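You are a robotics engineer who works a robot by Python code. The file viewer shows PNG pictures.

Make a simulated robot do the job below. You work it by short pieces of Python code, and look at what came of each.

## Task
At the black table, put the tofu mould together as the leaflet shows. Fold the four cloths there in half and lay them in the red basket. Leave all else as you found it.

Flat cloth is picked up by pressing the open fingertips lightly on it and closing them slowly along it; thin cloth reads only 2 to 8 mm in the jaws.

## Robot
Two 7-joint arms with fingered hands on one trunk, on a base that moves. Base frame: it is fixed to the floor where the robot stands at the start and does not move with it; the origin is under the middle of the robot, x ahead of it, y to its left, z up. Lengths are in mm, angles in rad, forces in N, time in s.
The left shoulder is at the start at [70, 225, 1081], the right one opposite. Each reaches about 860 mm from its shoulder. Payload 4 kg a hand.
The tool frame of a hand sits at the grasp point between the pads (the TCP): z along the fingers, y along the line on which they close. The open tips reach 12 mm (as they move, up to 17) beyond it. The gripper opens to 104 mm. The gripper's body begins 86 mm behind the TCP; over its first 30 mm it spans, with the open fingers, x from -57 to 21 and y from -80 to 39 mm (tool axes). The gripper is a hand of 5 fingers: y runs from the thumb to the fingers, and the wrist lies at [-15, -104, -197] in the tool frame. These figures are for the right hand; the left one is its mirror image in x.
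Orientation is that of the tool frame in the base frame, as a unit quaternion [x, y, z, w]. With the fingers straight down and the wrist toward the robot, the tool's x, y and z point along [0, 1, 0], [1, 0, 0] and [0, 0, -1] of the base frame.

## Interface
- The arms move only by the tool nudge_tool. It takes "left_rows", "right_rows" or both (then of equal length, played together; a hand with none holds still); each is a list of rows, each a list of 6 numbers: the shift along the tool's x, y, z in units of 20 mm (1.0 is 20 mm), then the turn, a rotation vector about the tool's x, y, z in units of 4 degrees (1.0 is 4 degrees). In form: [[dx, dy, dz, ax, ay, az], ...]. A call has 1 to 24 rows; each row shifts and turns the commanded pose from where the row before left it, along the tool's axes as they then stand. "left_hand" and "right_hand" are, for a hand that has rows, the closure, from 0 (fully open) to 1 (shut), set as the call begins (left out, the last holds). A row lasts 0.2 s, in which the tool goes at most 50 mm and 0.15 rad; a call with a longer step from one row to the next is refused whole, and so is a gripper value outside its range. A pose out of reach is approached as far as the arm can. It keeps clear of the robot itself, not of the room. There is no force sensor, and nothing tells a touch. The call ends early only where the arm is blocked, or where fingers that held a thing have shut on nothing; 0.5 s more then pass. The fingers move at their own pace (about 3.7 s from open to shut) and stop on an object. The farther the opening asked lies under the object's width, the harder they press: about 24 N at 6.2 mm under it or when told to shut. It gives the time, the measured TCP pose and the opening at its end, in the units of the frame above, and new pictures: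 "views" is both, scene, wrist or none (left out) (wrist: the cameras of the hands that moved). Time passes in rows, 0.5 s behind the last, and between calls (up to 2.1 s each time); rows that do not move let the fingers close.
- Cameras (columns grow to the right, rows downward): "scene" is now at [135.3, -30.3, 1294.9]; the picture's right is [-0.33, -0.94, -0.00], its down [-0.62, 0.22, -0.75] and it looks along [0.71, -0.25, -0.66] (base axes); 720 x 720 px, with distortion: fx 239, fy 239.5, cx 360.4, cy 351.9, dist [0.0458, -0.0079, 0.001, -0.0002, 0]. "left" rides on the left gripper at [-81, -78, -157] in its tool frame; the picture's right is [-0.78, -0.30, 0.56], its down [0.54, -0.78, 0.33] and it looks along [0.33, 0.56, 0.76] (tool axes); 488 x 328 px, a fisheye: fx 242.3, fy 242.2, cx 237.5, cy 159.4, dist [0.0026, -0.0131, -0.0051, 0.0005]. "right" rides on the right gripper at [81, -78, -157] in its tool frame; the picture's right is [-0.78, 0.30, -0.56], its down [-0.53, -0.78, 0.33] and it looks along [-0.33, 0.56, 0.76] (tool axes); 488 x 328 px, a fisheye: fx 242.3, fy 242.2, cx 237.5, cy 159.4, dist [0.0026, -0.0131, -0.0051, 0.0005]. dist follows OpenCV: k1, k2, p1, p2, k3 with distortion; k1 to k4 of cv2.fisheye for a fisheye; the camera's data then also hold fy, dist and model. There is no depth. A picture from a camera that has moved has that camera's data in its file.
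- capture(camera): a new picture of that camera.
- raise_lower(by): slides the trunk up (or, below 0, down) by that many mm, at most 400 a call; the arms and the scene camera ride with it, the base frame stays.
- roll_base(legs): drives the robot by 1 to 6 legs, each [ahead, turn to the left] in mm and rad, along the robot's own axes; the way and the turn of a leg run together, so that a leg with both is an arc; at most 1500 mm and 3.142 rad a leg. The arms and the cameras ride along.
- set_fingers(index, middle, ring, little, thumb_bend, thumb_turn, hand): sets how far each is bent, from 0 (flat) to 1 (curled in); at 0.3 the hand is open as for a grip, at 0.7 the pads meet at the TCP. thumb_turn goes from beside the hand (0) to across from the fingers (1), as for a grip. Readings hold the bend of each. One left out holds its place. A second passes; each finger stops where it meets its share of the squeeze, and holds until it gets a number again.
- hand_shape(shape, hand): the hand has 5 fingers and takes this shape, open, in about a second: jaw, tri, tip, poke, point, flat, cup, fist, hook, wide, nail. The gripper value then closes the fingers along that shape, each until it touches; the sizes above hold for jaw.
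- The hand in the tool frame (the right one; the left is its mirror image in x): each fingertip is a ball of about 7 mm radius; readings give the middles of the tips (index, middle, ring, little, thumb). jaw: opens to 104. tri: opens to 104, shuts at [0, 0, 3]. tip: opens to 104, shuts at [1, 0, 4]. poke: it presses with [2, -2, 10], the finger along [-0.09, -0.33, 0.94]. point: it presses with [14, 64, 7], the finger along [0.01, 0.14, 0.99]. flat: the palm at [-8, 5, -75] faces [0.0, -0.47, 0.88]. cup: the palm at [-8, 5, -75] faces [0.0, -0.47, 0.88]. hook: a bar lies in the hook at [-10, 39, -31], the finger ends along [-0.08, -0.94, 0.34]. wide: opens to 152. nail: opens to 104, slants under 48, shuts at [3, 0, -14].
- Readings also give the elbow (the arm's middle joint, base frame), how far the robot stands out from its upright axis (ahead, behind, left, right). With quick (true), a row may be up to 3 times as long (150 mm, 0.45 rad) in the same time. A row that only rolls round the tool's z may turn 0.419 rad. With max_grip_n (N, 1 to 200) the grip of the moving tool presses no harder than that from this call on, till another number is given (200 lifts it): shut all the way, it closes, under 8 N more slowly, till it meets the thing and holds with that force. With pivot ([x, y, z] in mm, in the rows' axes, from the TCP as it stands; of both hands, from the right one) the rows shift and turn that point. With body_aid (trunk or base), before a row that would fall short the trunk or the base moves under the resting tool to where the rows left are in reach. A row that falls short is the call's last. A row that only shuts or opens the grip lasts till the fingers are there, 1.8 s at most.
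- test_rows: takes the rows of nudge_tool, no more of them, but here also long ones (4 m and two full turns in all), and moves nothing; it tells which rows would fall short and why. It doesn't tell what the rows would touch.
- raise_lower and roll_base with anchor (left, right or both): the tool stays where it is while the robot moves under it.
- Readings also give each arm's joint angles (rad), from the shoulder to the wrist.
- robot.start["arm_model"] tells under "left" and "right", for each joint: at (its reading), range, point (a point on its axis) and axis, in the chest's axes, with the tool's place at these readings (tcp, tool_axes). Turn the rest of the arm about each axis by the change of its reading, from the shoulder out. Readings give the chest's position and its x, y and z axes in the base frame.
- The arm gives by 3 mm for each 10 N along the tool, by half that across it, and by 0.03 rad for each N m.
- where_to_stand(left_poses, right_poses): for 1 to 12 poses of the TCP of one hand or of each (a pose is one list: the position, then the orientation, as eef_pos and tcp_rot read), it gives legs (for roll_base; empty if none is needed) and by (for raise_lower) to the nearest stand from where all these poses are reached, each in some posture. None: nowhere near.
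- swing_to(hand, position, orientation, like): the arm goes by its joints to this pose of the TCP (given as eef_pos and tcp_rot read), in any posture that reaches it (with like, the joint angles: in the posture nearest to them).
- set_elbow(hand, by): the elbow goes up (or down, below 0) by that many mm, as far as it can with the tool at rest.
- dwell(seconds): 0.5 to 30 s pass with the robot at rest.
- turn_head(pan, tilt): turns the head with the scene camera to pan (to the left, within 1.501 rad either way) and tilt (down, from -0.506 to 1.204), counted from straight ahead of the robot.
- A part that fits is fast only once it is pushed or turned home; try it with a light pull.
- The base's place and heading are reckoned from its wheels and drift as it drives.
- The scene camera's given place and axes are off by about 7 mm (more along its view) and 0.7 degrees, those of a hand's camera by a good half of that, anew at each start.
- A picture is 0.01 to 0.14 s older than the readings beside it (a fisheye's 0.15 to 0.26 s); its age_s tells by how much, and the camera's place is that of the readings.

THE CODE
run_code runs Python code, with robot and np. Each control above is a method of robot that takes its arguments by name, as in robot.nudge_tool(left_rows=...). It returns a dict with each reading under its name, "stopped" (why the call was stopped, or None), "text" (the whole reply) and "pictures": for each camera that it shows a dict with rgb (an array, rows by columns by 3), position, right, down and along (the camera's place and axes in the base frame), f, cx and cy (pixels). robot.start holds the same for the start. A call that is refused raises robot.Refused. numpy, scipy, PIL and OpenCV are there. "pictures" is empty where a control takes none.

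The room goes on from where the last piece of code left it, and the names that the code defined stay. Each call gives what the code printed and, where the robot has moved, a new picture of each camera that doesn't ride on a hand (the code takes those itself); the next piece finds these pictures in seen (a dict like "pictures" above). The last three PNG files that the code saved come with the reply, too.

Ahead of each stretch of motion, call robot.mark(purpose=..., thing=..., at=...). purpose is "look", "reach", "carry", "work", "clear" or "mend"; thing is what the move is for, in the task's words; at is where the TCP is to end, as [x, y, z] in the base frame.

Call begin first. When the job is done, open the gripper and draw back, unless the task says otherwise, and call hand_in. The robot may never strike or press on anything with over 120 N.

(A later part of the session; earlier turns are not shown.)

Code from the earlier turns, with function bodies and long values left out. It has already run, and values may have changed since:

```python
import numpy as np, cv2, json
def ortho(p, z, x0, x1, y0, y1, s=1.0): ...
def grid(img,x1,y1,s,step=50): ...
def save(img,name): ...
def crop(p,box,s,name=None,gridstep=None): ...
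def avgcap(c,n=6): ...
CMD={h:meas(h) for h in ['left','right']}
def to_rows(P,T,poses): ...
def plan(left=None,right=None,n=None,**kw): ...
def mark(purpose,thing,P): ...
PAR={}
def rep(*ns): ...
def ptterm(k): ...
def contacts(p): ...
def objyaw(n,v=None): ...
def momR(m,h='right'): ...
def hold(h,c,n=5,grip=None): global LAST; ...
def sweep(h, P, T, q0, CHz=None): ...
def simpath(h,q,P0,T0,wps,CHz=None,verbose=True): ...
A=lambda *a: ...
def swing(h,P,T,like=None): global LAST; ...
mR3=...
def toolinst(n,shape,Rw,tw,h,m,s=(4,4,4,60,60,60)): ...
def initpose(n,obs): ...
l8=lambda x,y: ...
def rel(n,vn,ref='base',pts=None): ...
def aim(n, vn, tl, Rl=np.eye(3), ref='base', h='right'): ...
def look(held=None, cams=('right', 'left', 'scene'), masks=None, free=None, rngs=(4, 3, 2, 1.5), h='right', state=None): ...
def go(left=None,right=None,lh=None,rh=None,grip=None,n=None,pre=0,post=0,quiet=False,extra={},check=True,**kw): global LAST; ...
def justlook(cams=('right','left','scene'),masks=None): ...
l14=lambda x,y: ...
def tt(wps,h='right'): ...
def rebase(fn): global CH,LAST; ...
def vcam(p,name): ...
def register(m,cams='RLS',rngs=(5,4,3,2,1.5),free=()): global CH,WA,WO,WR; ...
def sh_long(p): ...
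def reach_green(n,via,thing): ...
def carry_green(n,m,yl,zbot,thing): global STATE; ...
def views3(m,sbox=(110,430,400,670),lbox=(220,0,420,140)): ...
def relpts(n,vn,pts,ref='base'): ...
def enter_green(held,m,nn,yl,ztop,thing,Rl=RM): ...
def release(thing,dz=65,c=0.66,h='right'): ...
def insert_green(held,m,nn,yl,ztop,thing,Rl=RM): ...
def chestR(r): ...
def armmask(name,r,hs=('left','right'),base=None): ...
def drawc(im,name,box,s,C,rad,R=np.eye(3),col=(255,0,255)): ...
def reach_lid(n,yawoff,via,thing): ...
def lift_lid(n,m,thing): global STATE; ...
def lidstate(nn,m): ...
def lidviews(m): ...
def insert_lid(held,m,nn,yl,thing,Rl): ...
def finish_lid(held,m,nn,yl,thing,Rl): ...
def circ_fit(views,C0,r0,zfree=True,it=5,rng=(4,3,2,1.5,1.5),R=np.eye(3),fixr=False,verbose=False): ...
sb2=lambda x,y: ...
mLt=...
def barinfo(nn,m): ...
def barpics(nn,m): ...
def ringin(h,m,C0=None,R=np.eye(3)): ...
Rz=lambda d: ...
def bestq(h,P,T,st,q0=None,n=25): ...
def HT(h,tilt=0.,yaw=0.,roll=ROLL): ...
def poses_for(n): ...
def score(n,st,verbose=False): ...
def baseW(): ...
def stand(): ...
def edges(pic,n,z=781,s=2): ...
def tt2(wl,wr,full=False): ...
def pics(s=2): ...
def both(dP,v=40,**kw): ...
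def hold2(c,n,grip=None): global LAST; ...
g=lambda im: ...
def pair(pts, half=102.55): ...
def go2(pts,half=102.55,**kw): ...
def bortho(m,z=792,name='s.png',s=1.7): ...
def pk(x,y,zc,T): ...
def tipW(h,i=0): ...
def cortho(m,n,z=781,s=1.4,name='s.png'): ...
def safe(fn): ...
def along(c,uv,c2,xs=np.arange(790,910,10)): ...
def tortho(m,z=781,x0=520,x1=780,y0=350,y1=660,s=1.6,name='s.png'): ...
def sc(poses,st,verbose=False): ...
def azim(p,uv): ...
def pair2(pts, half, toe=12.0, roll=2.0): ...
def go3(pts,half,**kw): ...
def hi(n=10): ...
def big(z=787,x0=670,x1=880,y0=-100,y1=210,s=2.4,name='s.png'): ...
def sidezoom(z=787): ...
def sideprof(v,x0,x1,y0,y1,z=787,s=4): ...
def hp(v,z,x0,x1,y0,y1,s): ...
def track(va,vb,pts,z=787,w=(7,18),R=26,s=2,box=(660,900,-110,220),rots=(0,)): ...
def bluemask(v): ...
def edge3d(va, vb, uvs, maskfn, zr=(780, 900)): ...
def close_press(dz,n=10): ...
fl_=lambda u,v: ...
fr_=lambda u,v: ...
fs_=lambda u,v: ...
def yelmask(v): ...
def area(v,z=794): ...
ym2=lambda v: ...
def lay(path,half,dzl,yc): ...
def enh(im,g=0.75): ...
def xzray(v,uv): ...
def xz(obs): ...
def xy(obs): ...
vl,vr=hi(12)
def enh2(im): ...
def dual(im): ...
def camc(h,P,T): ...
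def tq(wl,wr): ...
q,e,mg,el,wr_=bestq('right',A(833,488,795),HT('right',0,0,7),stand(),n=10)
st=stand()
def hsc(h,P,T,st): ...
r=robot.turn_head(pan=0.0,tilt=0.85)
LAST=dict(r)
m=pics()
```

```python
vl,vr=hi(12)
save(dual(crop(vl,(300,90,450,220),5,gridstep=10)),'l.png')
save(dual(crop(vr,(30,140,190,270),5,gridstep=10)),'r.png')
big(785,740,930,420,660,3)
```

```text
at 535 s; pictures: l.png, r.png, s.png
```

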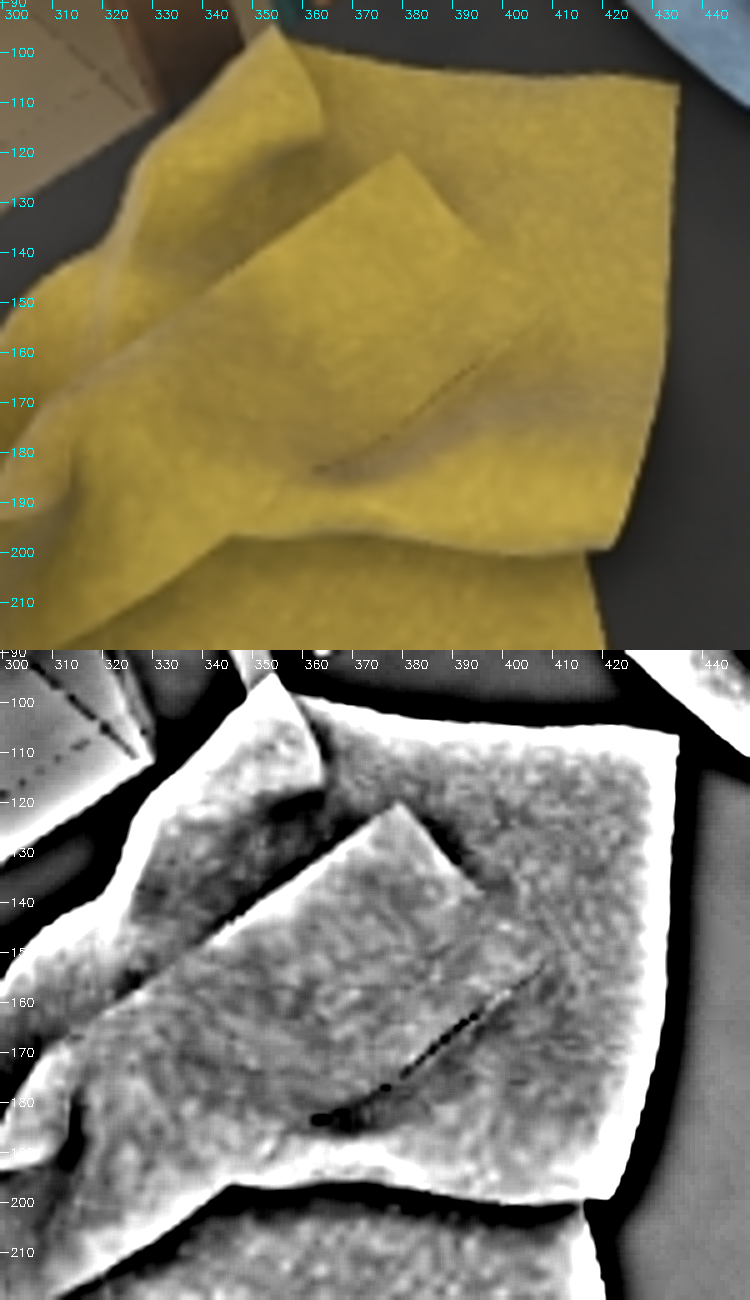

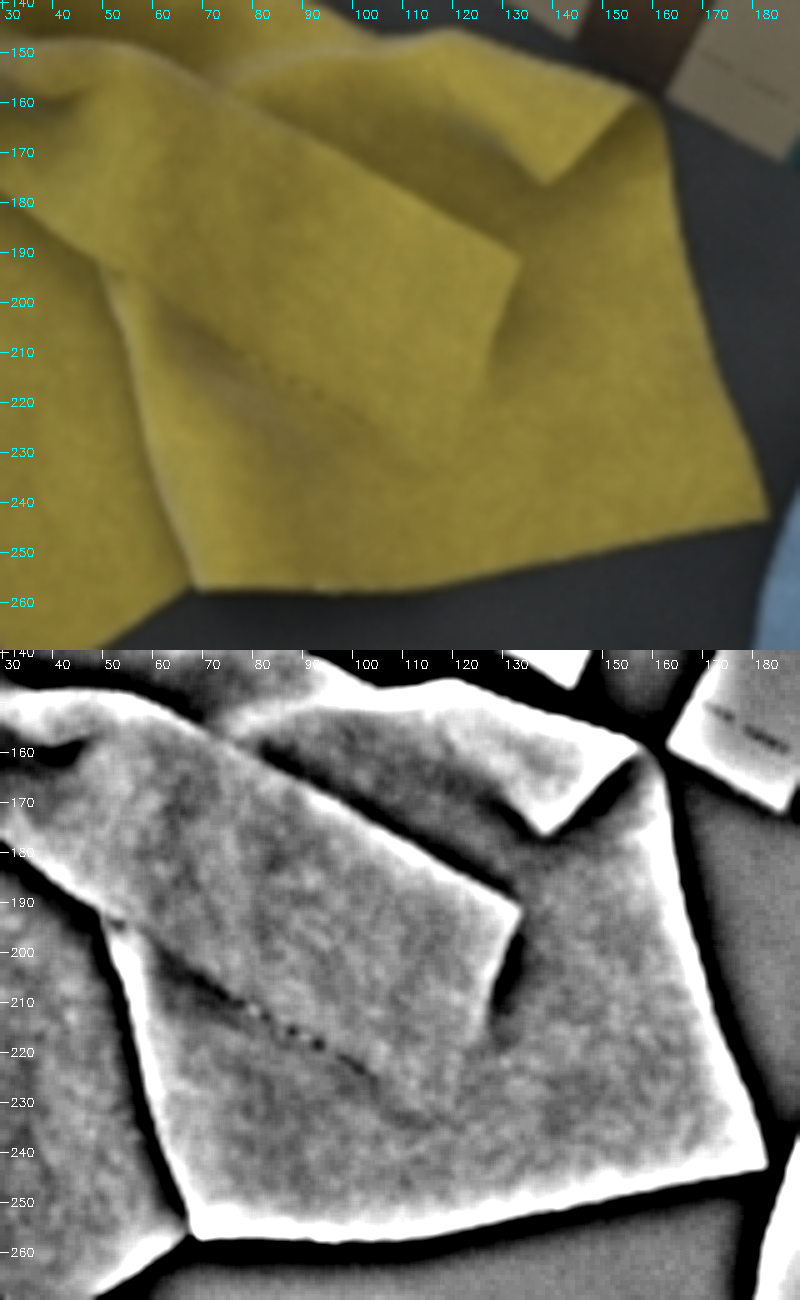

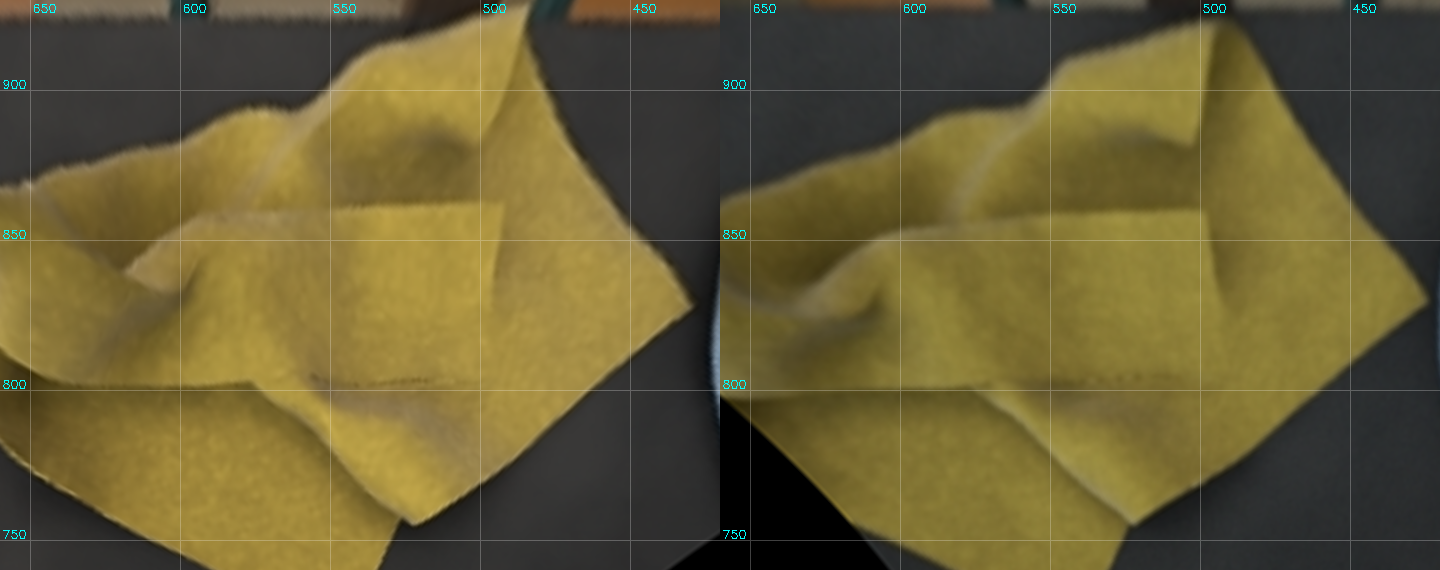

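```python
mark('reach','yellow cloth corner',A(832,516,793))
wr=[(A(832,510,835),HT('right',-2,0,7),22),(A(832,516,812),HT('right',0,0,7),14),(A(832,516,797),HT('right',0,0,7),8)]
wl=[(A(811,677,846),HT('left',-14,-9,11),18)]
safe(lambda: go(left=wl,right=wr,rh=0.78,post=2))
print([tipW('right',i).round(1) for i in (0,1,4)])
m=pics(); tortho(m,785,740,930,420,660,2)
```

```text
t 538.4 stopped None
left P [810.3 676.8 845.7] err [-0.7 -0.2 -0.3] rot err(deg,W) [-0.05, -0.02, -0.28] open 0.0 q [1.13, 0.86, -1.63, 1.53, 0.52, -0.4, 1.17] elbow [ 443.  919. 1130.]
right P [832.4 515.7 797.1] err [ 0.4 -0.3  0.1] rot err(deg,W) [-0.39, -0.21, -0.1] open 20.6 q [1.09, 0.08, -1.55, 1.02, 0.55, -0.96, 1.34] elbow [ 558.  231. 1078.]
[array([851.9, 524.2, 793.8]), array([850.1, 506.7, 792.1]), array([812.7, 516.5, 794.1])]
at 540 s; pictures: scene, l.png, r.png, s.png
```

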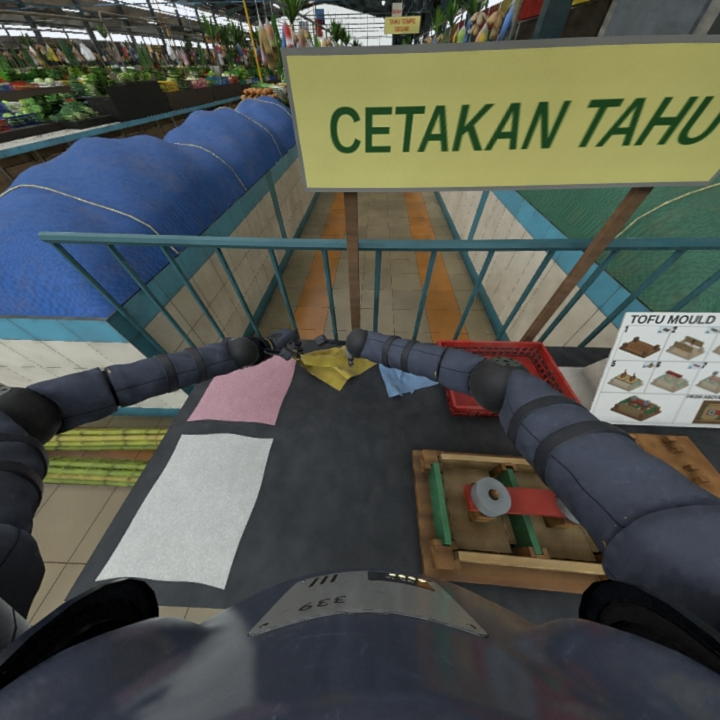

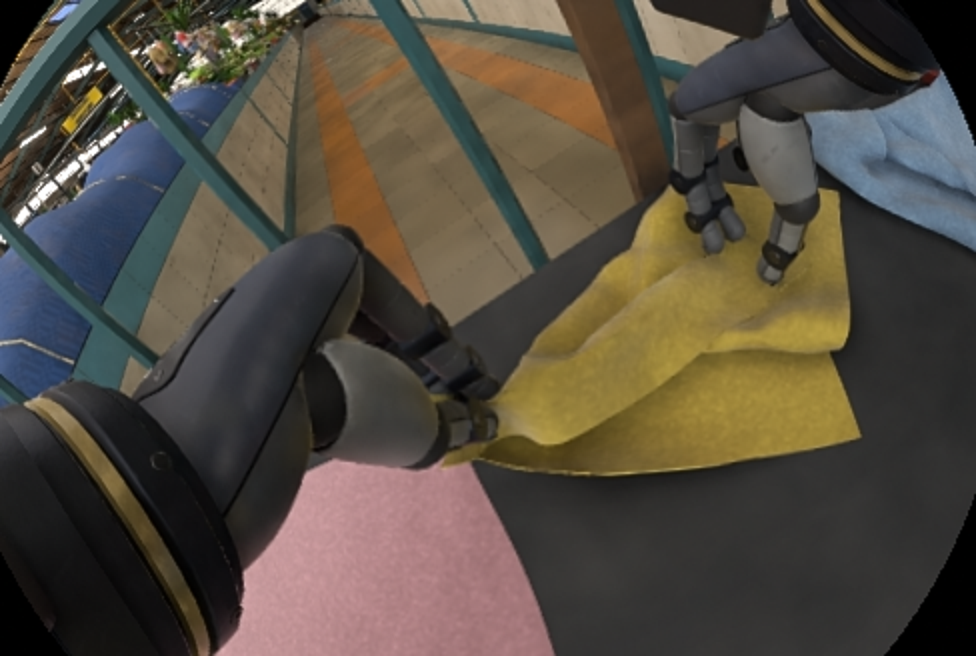

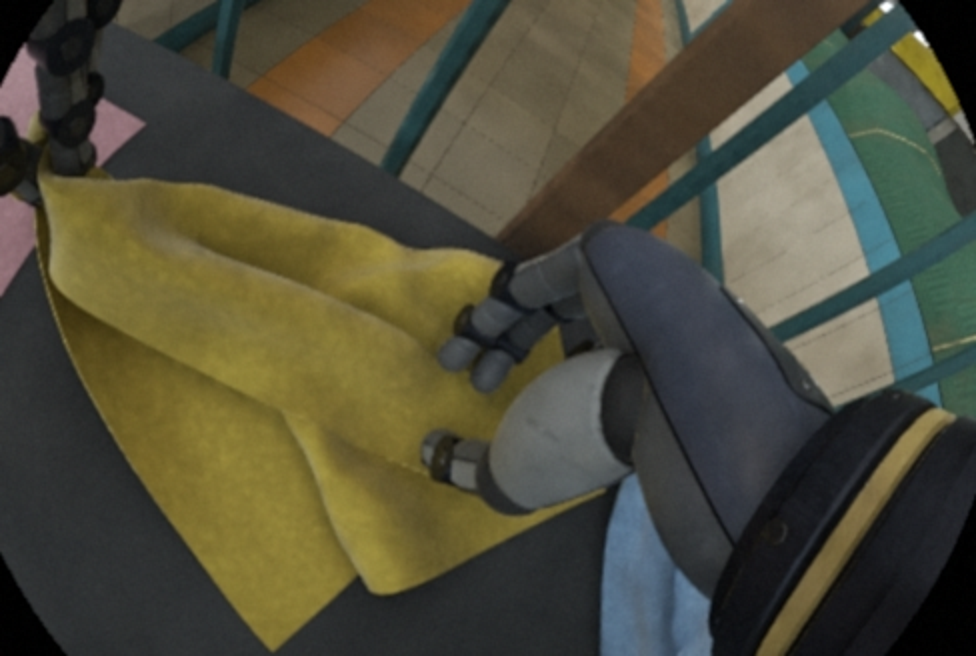

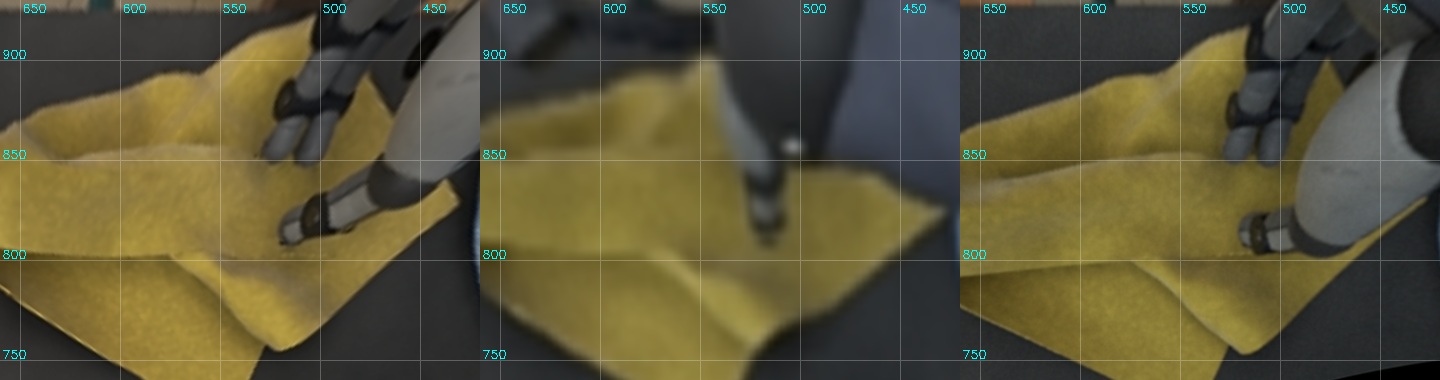

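```python
safe(lambda: go(right=[(A(832,516,791.5),CMD['right'][1],5)],post=0,check=False))
safe(lambda: go(right=[(A(832,516,790.3),CMD['right'][1],5)],rh=1.0,post=7,check=False))
print(LAST['right_fingertips'])
mark('mend','yellow cloth',A(835,480,900))
wr=[(A(832,512,820),HT('right',-2,0,7),12),(A(828,495,880),HT('right',-6,4,7),18)]
wl=[(A(822,677,880),HT('left',-8,-5,8),18)]
safe(lambda: go(left=wl,right=wr,post=3))
m=pics(); tortho(m,785,700,930,380,700,1.6)
```

```text
t 542.3 stopped None
right P [832.4 515.5 793.4] err [ 0.4 -0.5  1.9] rot err(deg,W) [-0.33, -0.3, -0.1] open 20.9 q [1.08, 0.08, -1.55, 1.01, 0.54, -0.95, 1.34] elbow [ 557.  233. 1076.]
t 544.4 stopped None
right P [833.2 515.7 792. ] err [ 1.2 -0.3  1.7] rot err(deg,W) [-0.42, -0.38, 0.05] open 0.0 q [1.08, 0.07, -1.55, 1.0, 0.54, -0.94, 1.34] elbow [ 557.  234. 1075.]
[[8.5, 0.3, 3.1], [-10.2, 2.0, 3.3], [-25.1, -6.4, -59.1], [-35.7, -7.5, -65.2], [-1.0, 0.5, 2.6]]
t 547.0 stopped None
left P [821.4 677.4 880. ] err [-0.6  0.4  0. ] rot err(deg,W) [-0.13, -0.02, -0.38] open 0.0 q [1.3, 0.82, -1.71, 1.55, 0.75, -0.59, 1.09] elbow [ 466.  911. 1164.]
right P [827.9 494.6 879.5] err [-0.1 -0.4 -0.5] rot err(deg,W) [0.03, 0.13, -0.3] open 0.0 q [1.2, 0.26, -1.55, 1.36, 0.52, -1.05, 1.38] elbow [ 570.  174. 1113.]
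at 548 s; pictures: scene, l.png, r.png, s.png
```

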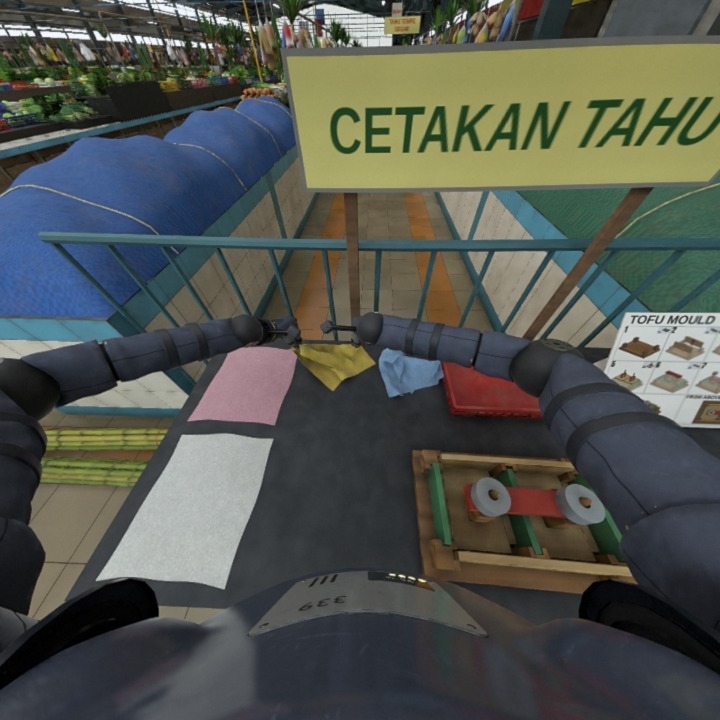

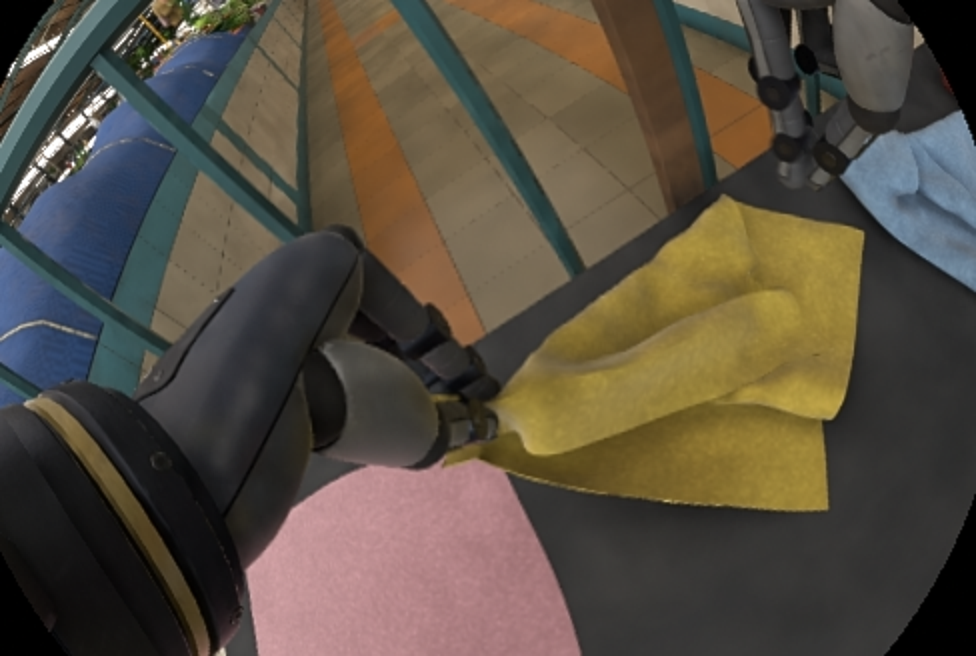

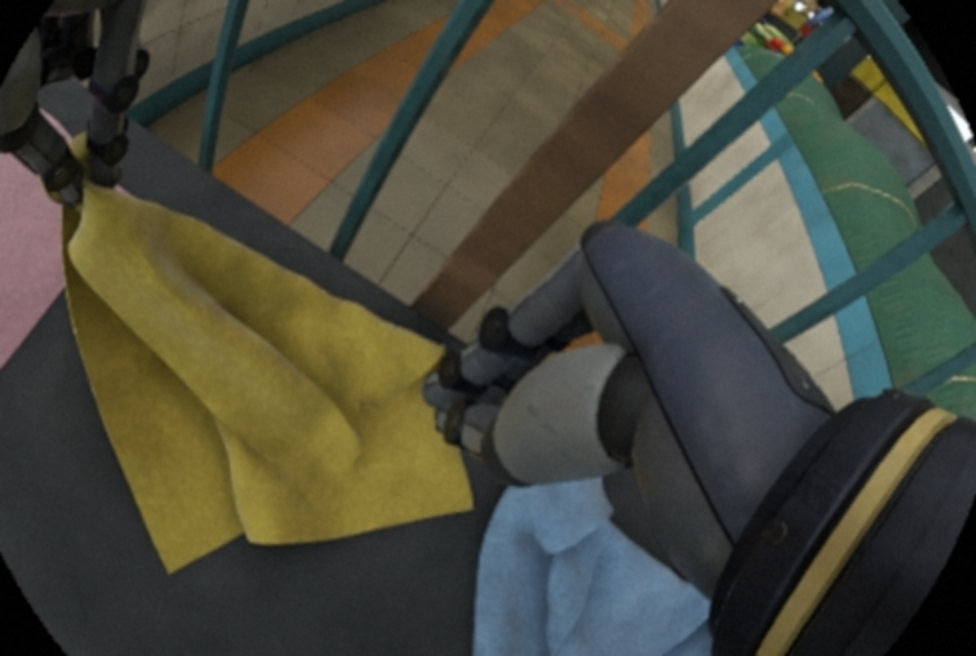

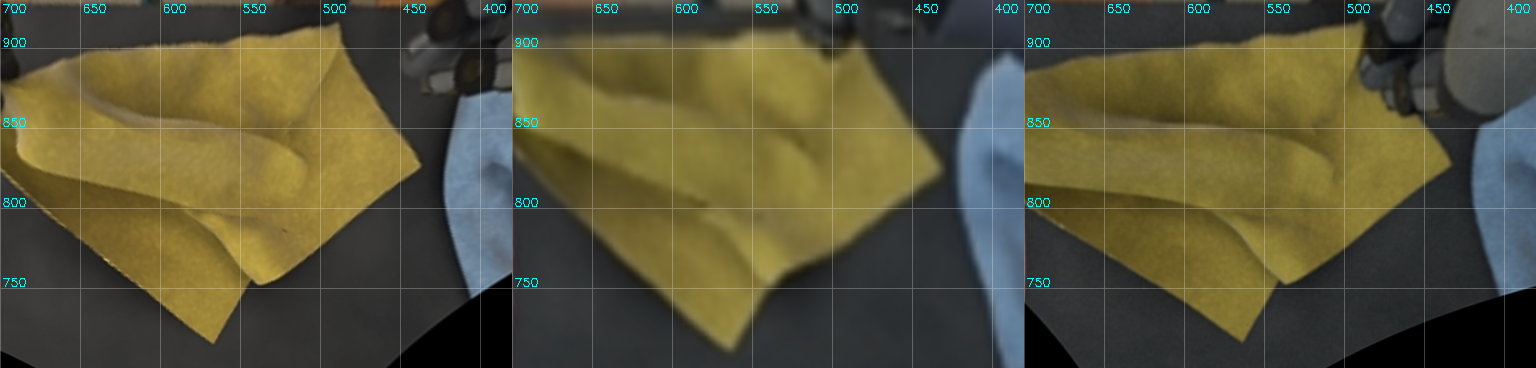

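```python
vl,vr=hi(14)
save(dual(crop(vl,(300,90,450,220),5,gridstep=10)),'l.png')
save(dual(crop(vr,(80,150,240,280),5,gridstep=10)),'r.png')
a=np.hstack([ortho(v,785,740,930,420,660,3) for v in (vl,vr)])
b=np.hstack([grid(np.repeat(enh2(ortho(v,785,740,930,420,660,3))[...,None],3,2),930,660,3) for v in (vl,vr)])
save(np.vstack([a,b]),'s.png')
```

```text
at 553 s; pictures: l.png, r.png, s.png
```

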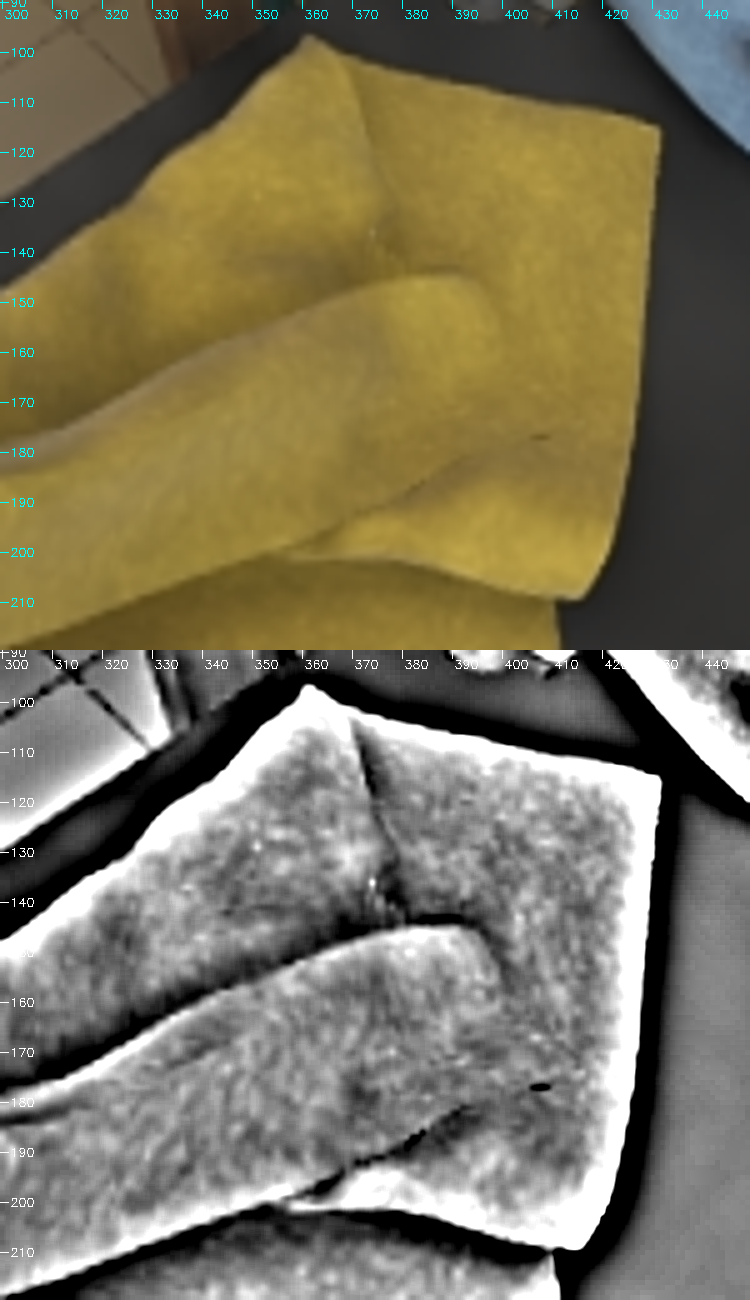

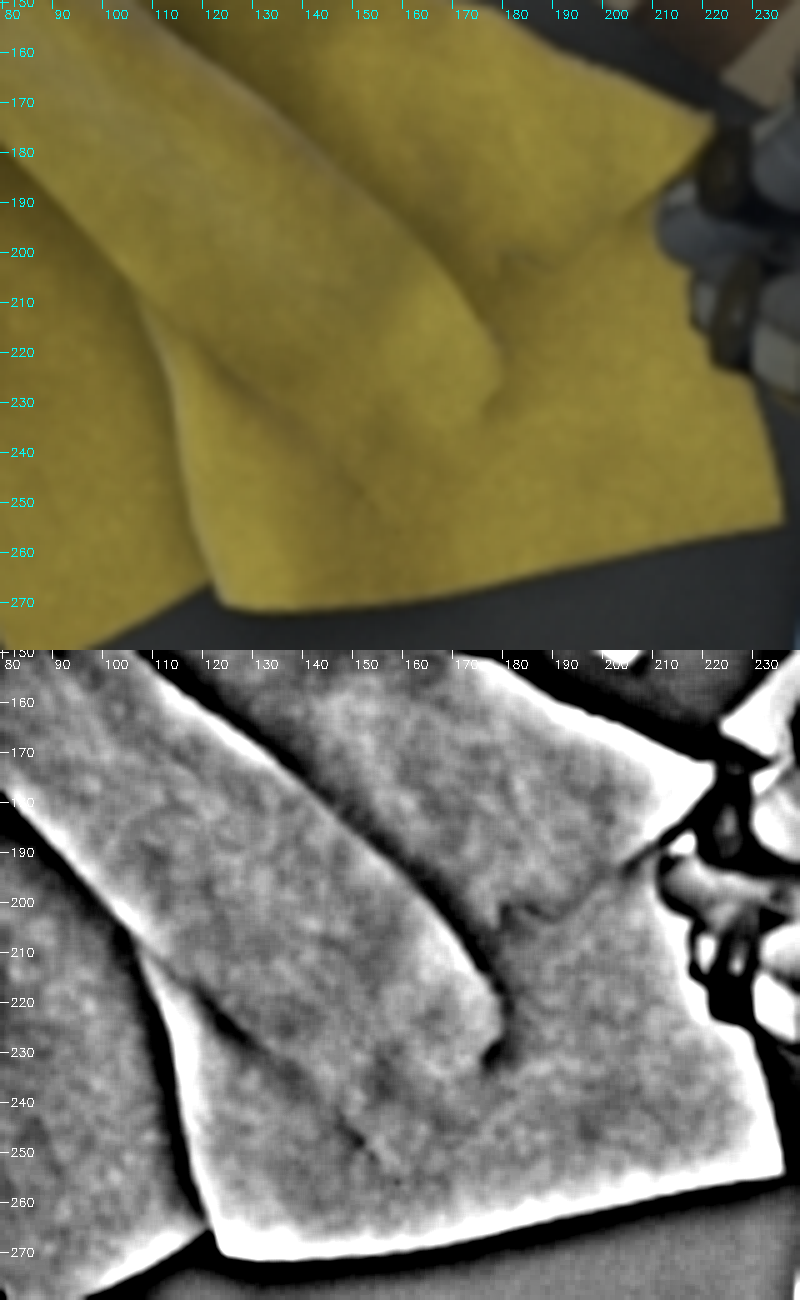

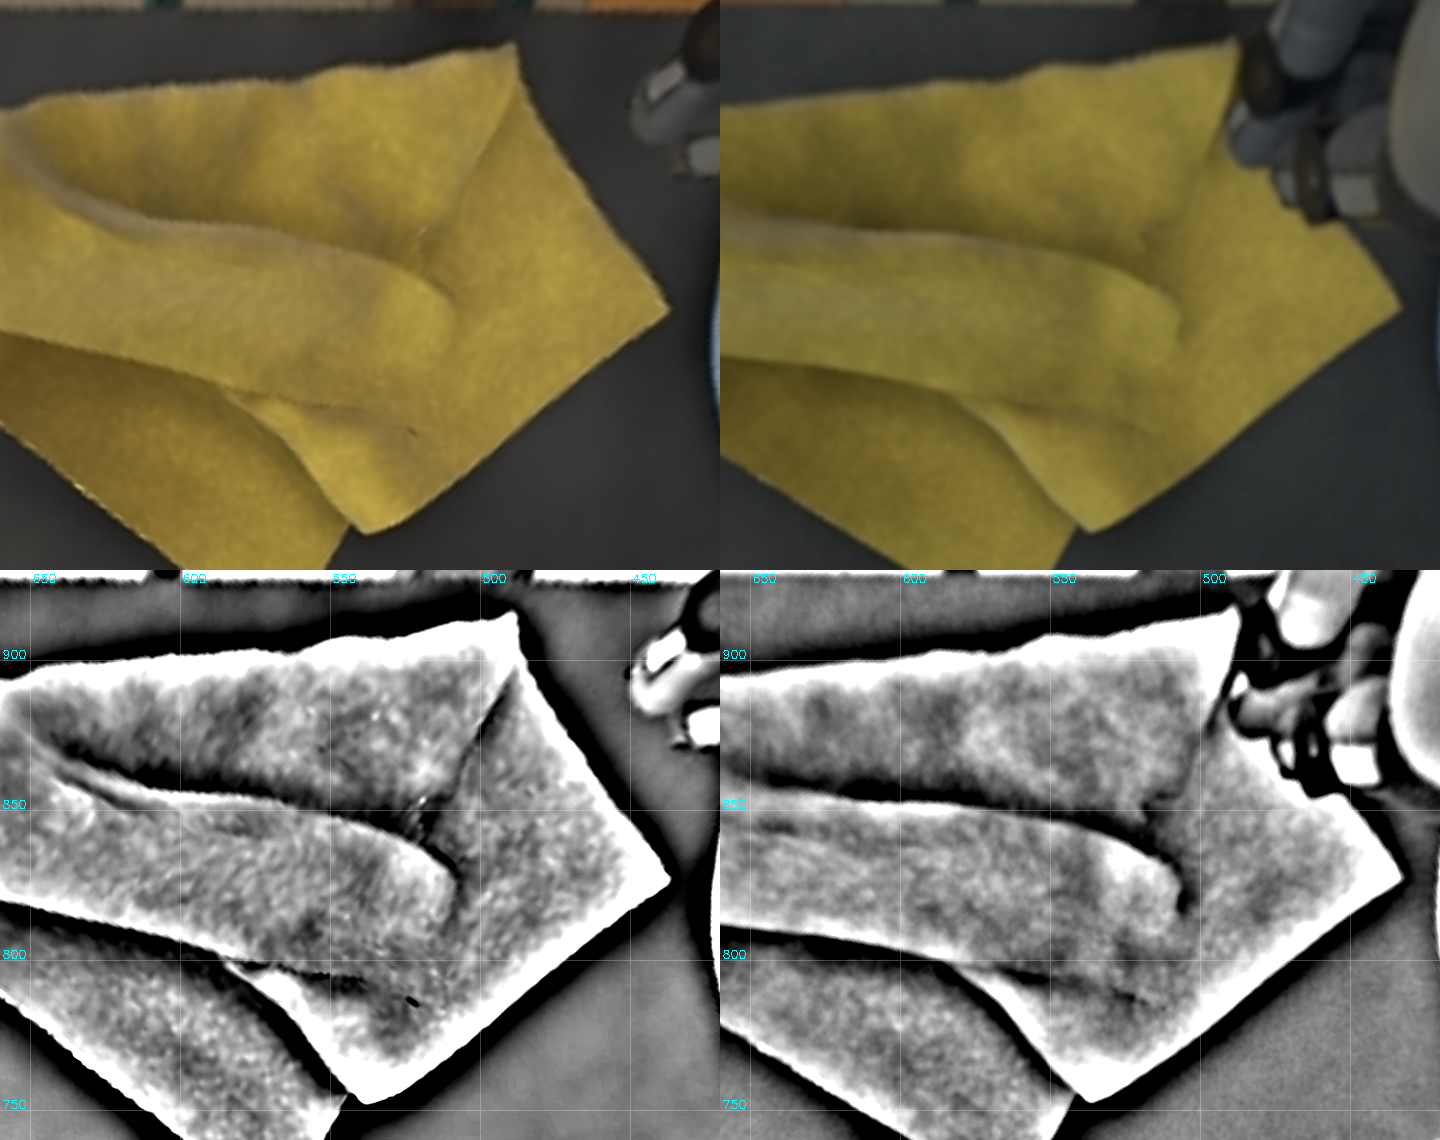

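```python
mark('mend','yellow cloth corner',A(830,535,793))
TR=HT('right',-2,0,4)
wr=[(A(830,530,838),HT('right',-3,0,5),20),(A(830,535,812),TR,12),(A(830,535,792),TR,7)]
wl=[(A(818,680,872),HT('left',-12,-9,11),18)]
safe(lambda: go(left=wl,right=wr,rh=0.6,pre=2,post=2))
print([tipW('right',i).round(1) for i in (0,1,4)],LAST['right_fingertips'])
m=pics(); tortho(m,785,740,930,420,660,2)
```

```text
t 556.4 stopped None
left P [817.2 681.  872.2] err [-0.8  1.   0.2] rot err(deg,W) [0.09, -0.06, -0.15] open 0.0 q [1.25, 0.86, -1.7, 1.54, 0.72, -0.42, 1.06] elbow [ 452.  921. 1156.]
right P [830.4 534.6 793.1] err [ 0.4 -0.4  1.1] rot err(deg,W) [0.13, -0.07, -0.08] open 42.0 q [1.08, 0.0, -1.56, 0.95, 0.48, -0.98, 1.37] elbow [ 555.  257. 1076.]
[array([857. , 543.7, 790.7]), array([858.8, 526. , 789.9]), array([801.6, 534.8, 789.2])] [[8.9, 26.5, 4.0], [-8.8, 28.3, 3.6], [-25.1, -7.6, -55.9], [-37.4, -8.3, -62.5], [-0.1, -28.9, 2.9]]
at 558 s; pictures: scene, l.png, r.png, s.png
```

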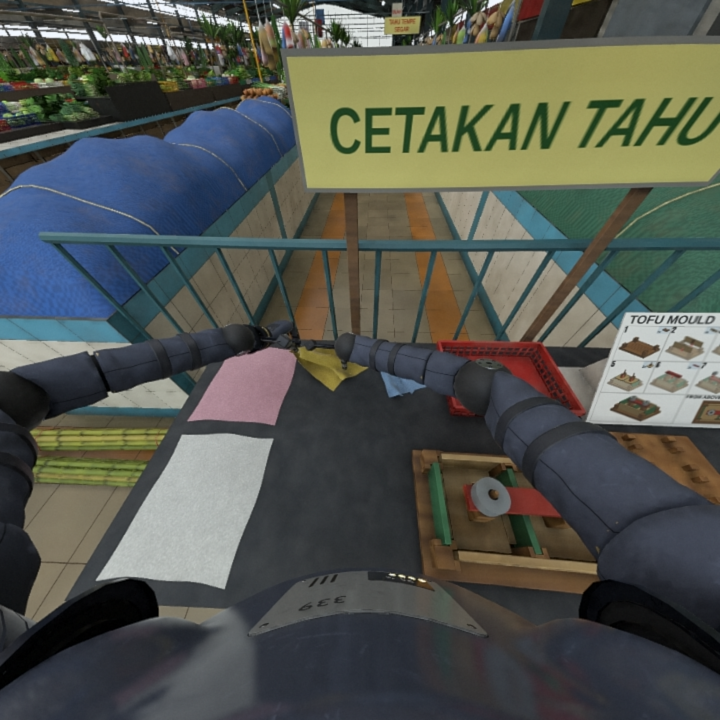

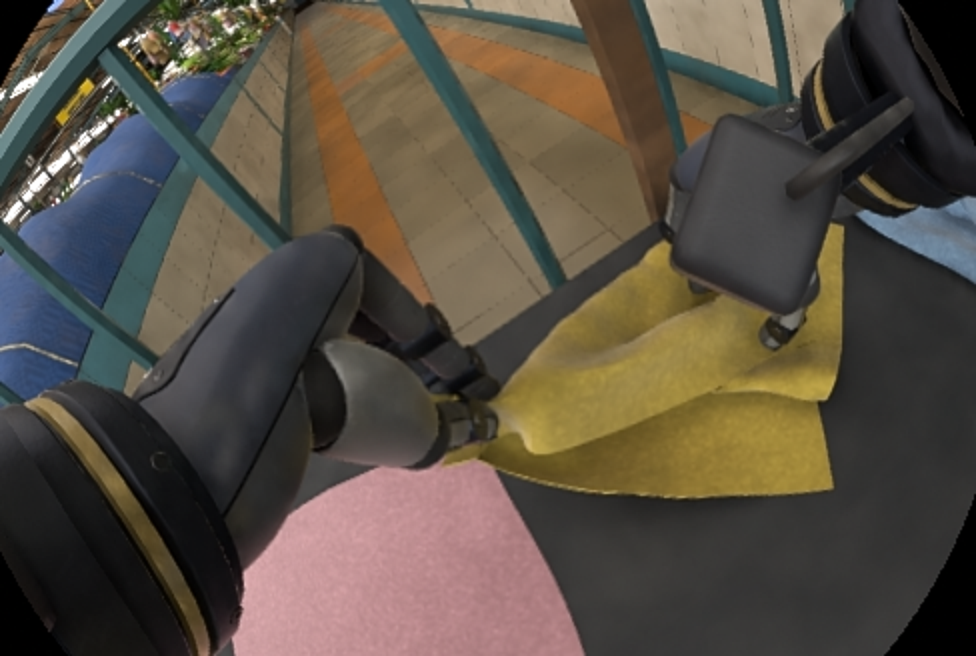

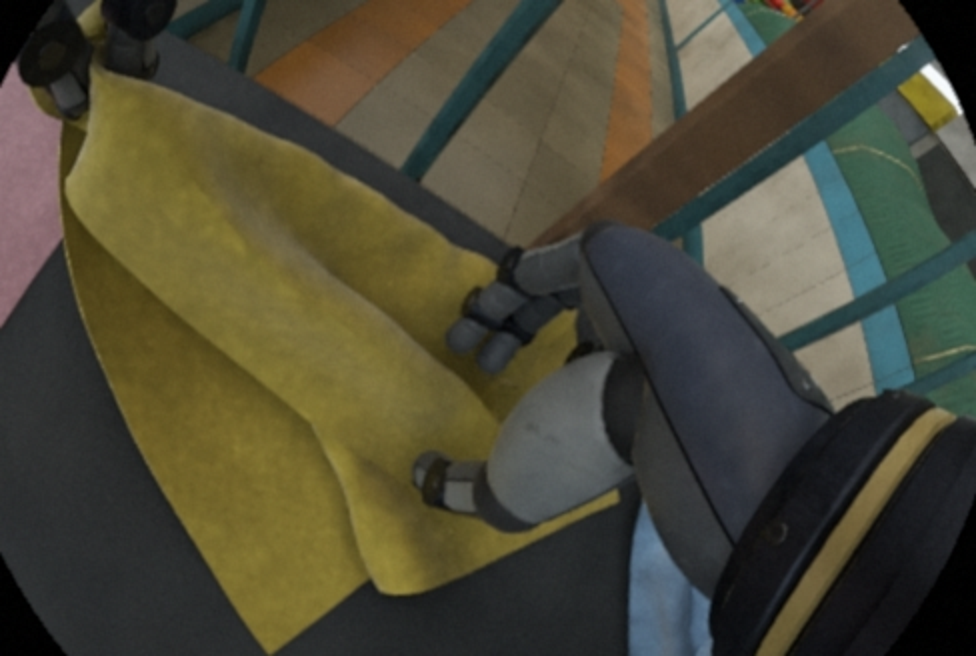

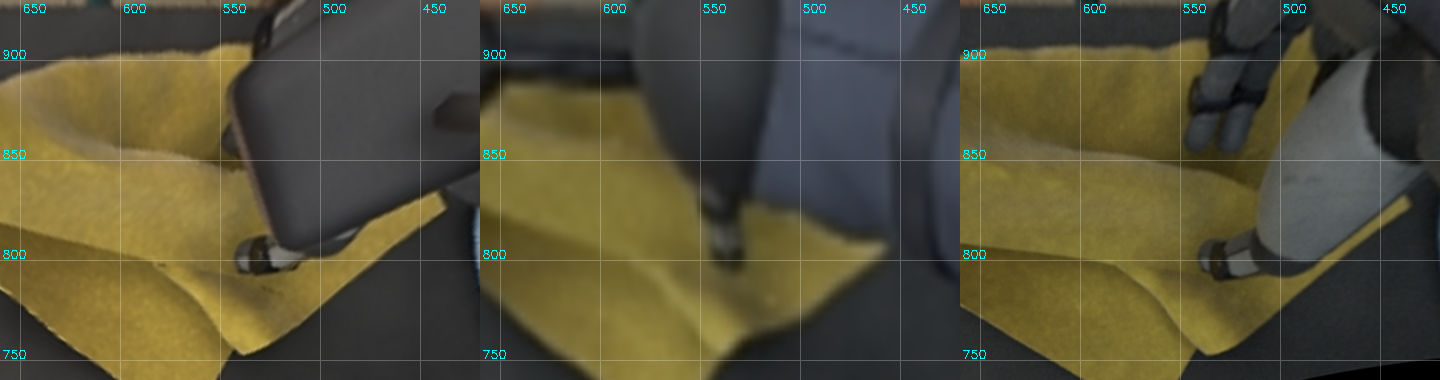

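```python
safe(lambda: go(right=[(A(830,535,789.6),CMD['right'][1],5)],rh=1.0,post=9,check=False))
print(LAST['right_fingertips'])
mark('mend','yellow cloth',A(828,495,890))
wr=[(A(830,530,820),HT('right',-2,0,5),12),(A(828,495,885),HT('right',-6,4,7),18)]
wl=[(A(826,679,885),HT('left',-6,-4,8),18)]
safe(lambda: go(left=wl,right=wr,post=3))
print(LAST['right_fingertips'])
m=pics(); tortho(m,785,700,930,380,700,1.6)
```

```text
t 560.7 stopped None
right P [829.9 535.5 791. ] err [-0.1  0.5  1.4] rot err(deg,W) [0.19, -0.17, 0.07] open 0.0 q [1.08, -0.0, -1.56, 0.94, 0.48, -0.97, 1.37] elbow [ 555.  259. 1075.]
[[9.4, -2.5, 2.7], [-9.4, -0.6, 1.3], [-25.3, -6.1, -60.4], [-35.7, -7.8, -66.6], [0.3, -11.5, 0.7]]
t 563.3 stopped None
left P [825.5 675.3 885.8] err [-0.5 -3.7  0.8] rot err(deg,W) [-0.44, 0.24, -0.26] open 0.0 q [1.33, 0.8, -1.72, 1.52, 0.84, -0.62, 1.05] elbow [ 473.  906. 1170.]
right P [826.8 497.9 886.1] err [-1.2  2.9  1.1] rot err(deg,W) [-0.01, -0.05, 0.01] open 0.0 q [1.2, 0.26, -1.53, 1.37, 0.53, -1.07, 1.37] elbow [ 570.  175. 1114.]
[[8.8, -1.1, 2.5], [-9.0, -2.1, 2.7], [-25.2, -5.9, -65.5], [-37.1, -4.0, -70.8], [0.2, -12.0, 1.9]]
at 563 s; pictures: scene, l.png, r.png, s.png
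```

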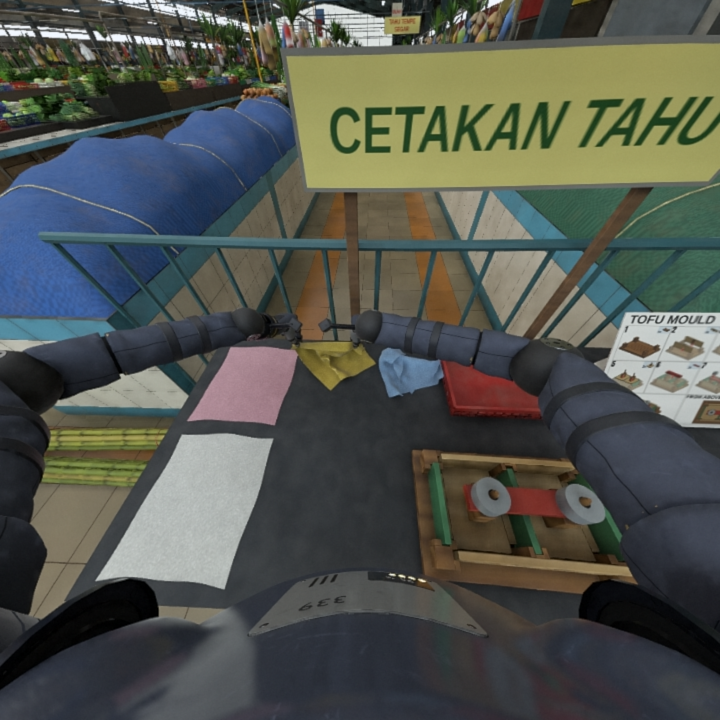

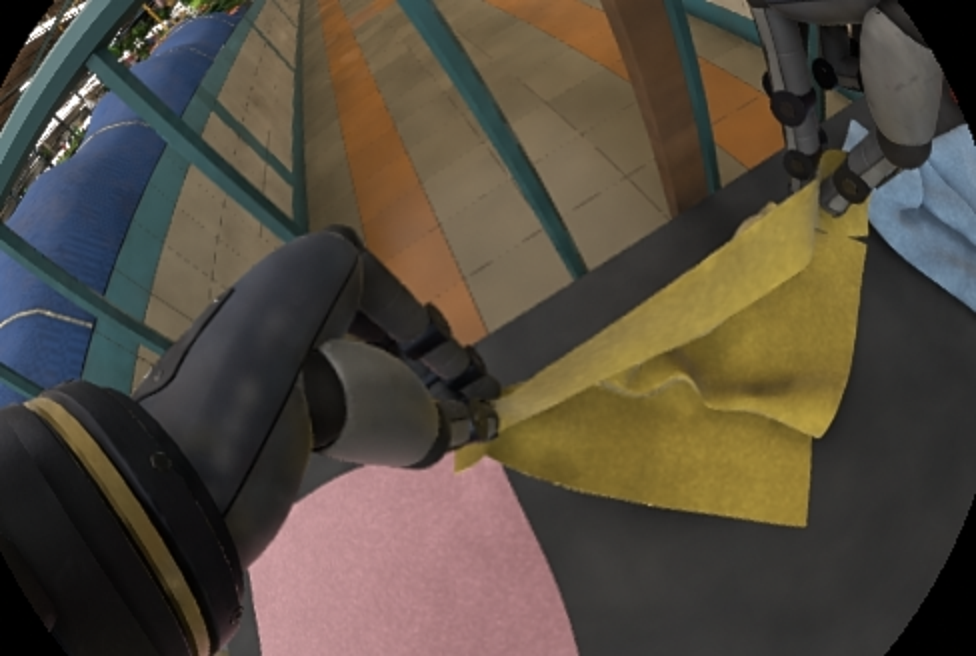

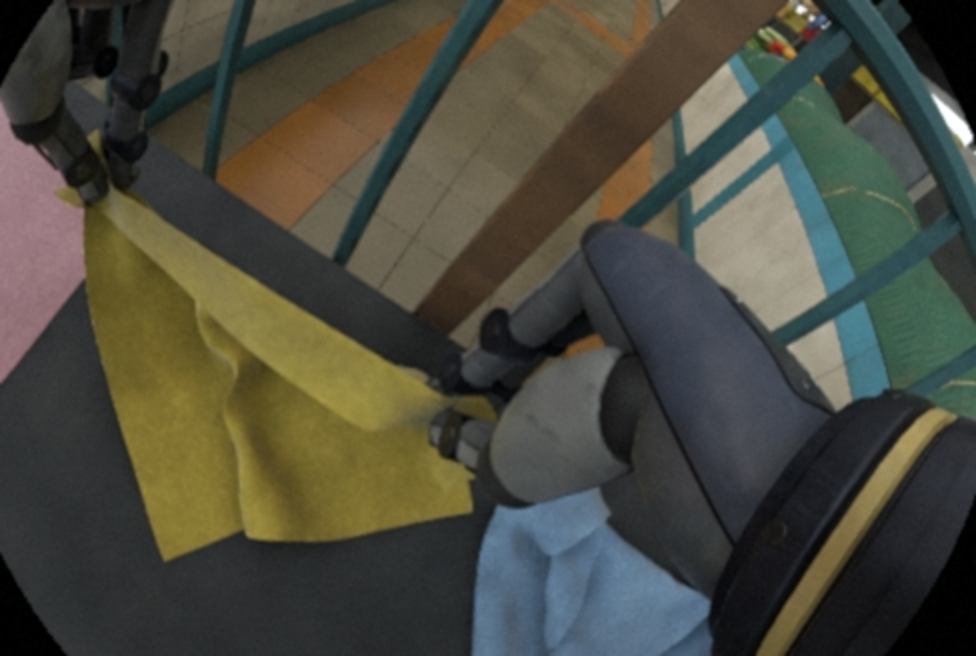

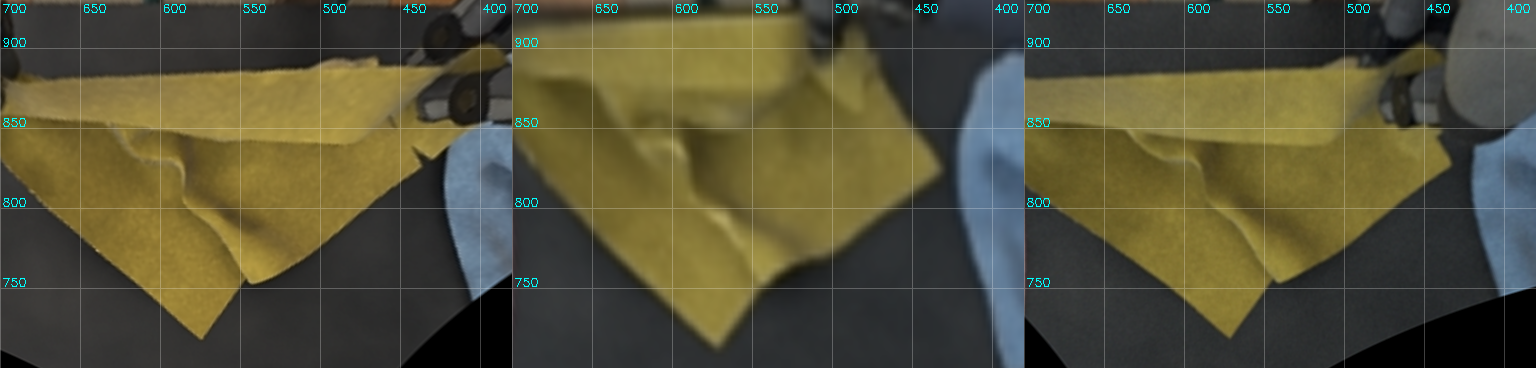

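```python
wl,wr=lay([(835,950,-8,0,5,8,30),(872,1022,-14,0,5,8,25)],87.5,0,578)
safe(lambda: go(left=wl,right=wr,post=4))
m=pics(); vl,vr=hi(8)
p,_=avgcap('scene',8); vs=dict(vcam(PAR,'S'+m)); vs['rgb']=p['rgb']
save(enh(crop(vs,(270,270,410,400),7,gridstep=20)),'s.png')
```

```text
t 565.5 stopped None
left P [ 872.   664.8 1022.3] err [-0.  -0.7  0.3] rot err(deg,W) [0.17, 0.28, -0.07] open 0.0 q [1.53, 0.79, -1.65, 1.54, 0.96, -0.72, 0.95] elbow [ 482.  905. 1219.]
right P [ 872.   490.9 1022.7] err [-0.   0.4  0.7] rot err(deg,W) [-0.26, 0.01, -0.08] open 0.0 q [1.38, 0.3, -1.44, 1.42, 0.61, -1.12, 1.26] elbow [ 584.  161. 1173.]
at 567 s; pictures: scene, l.png, r.png, s.png
```

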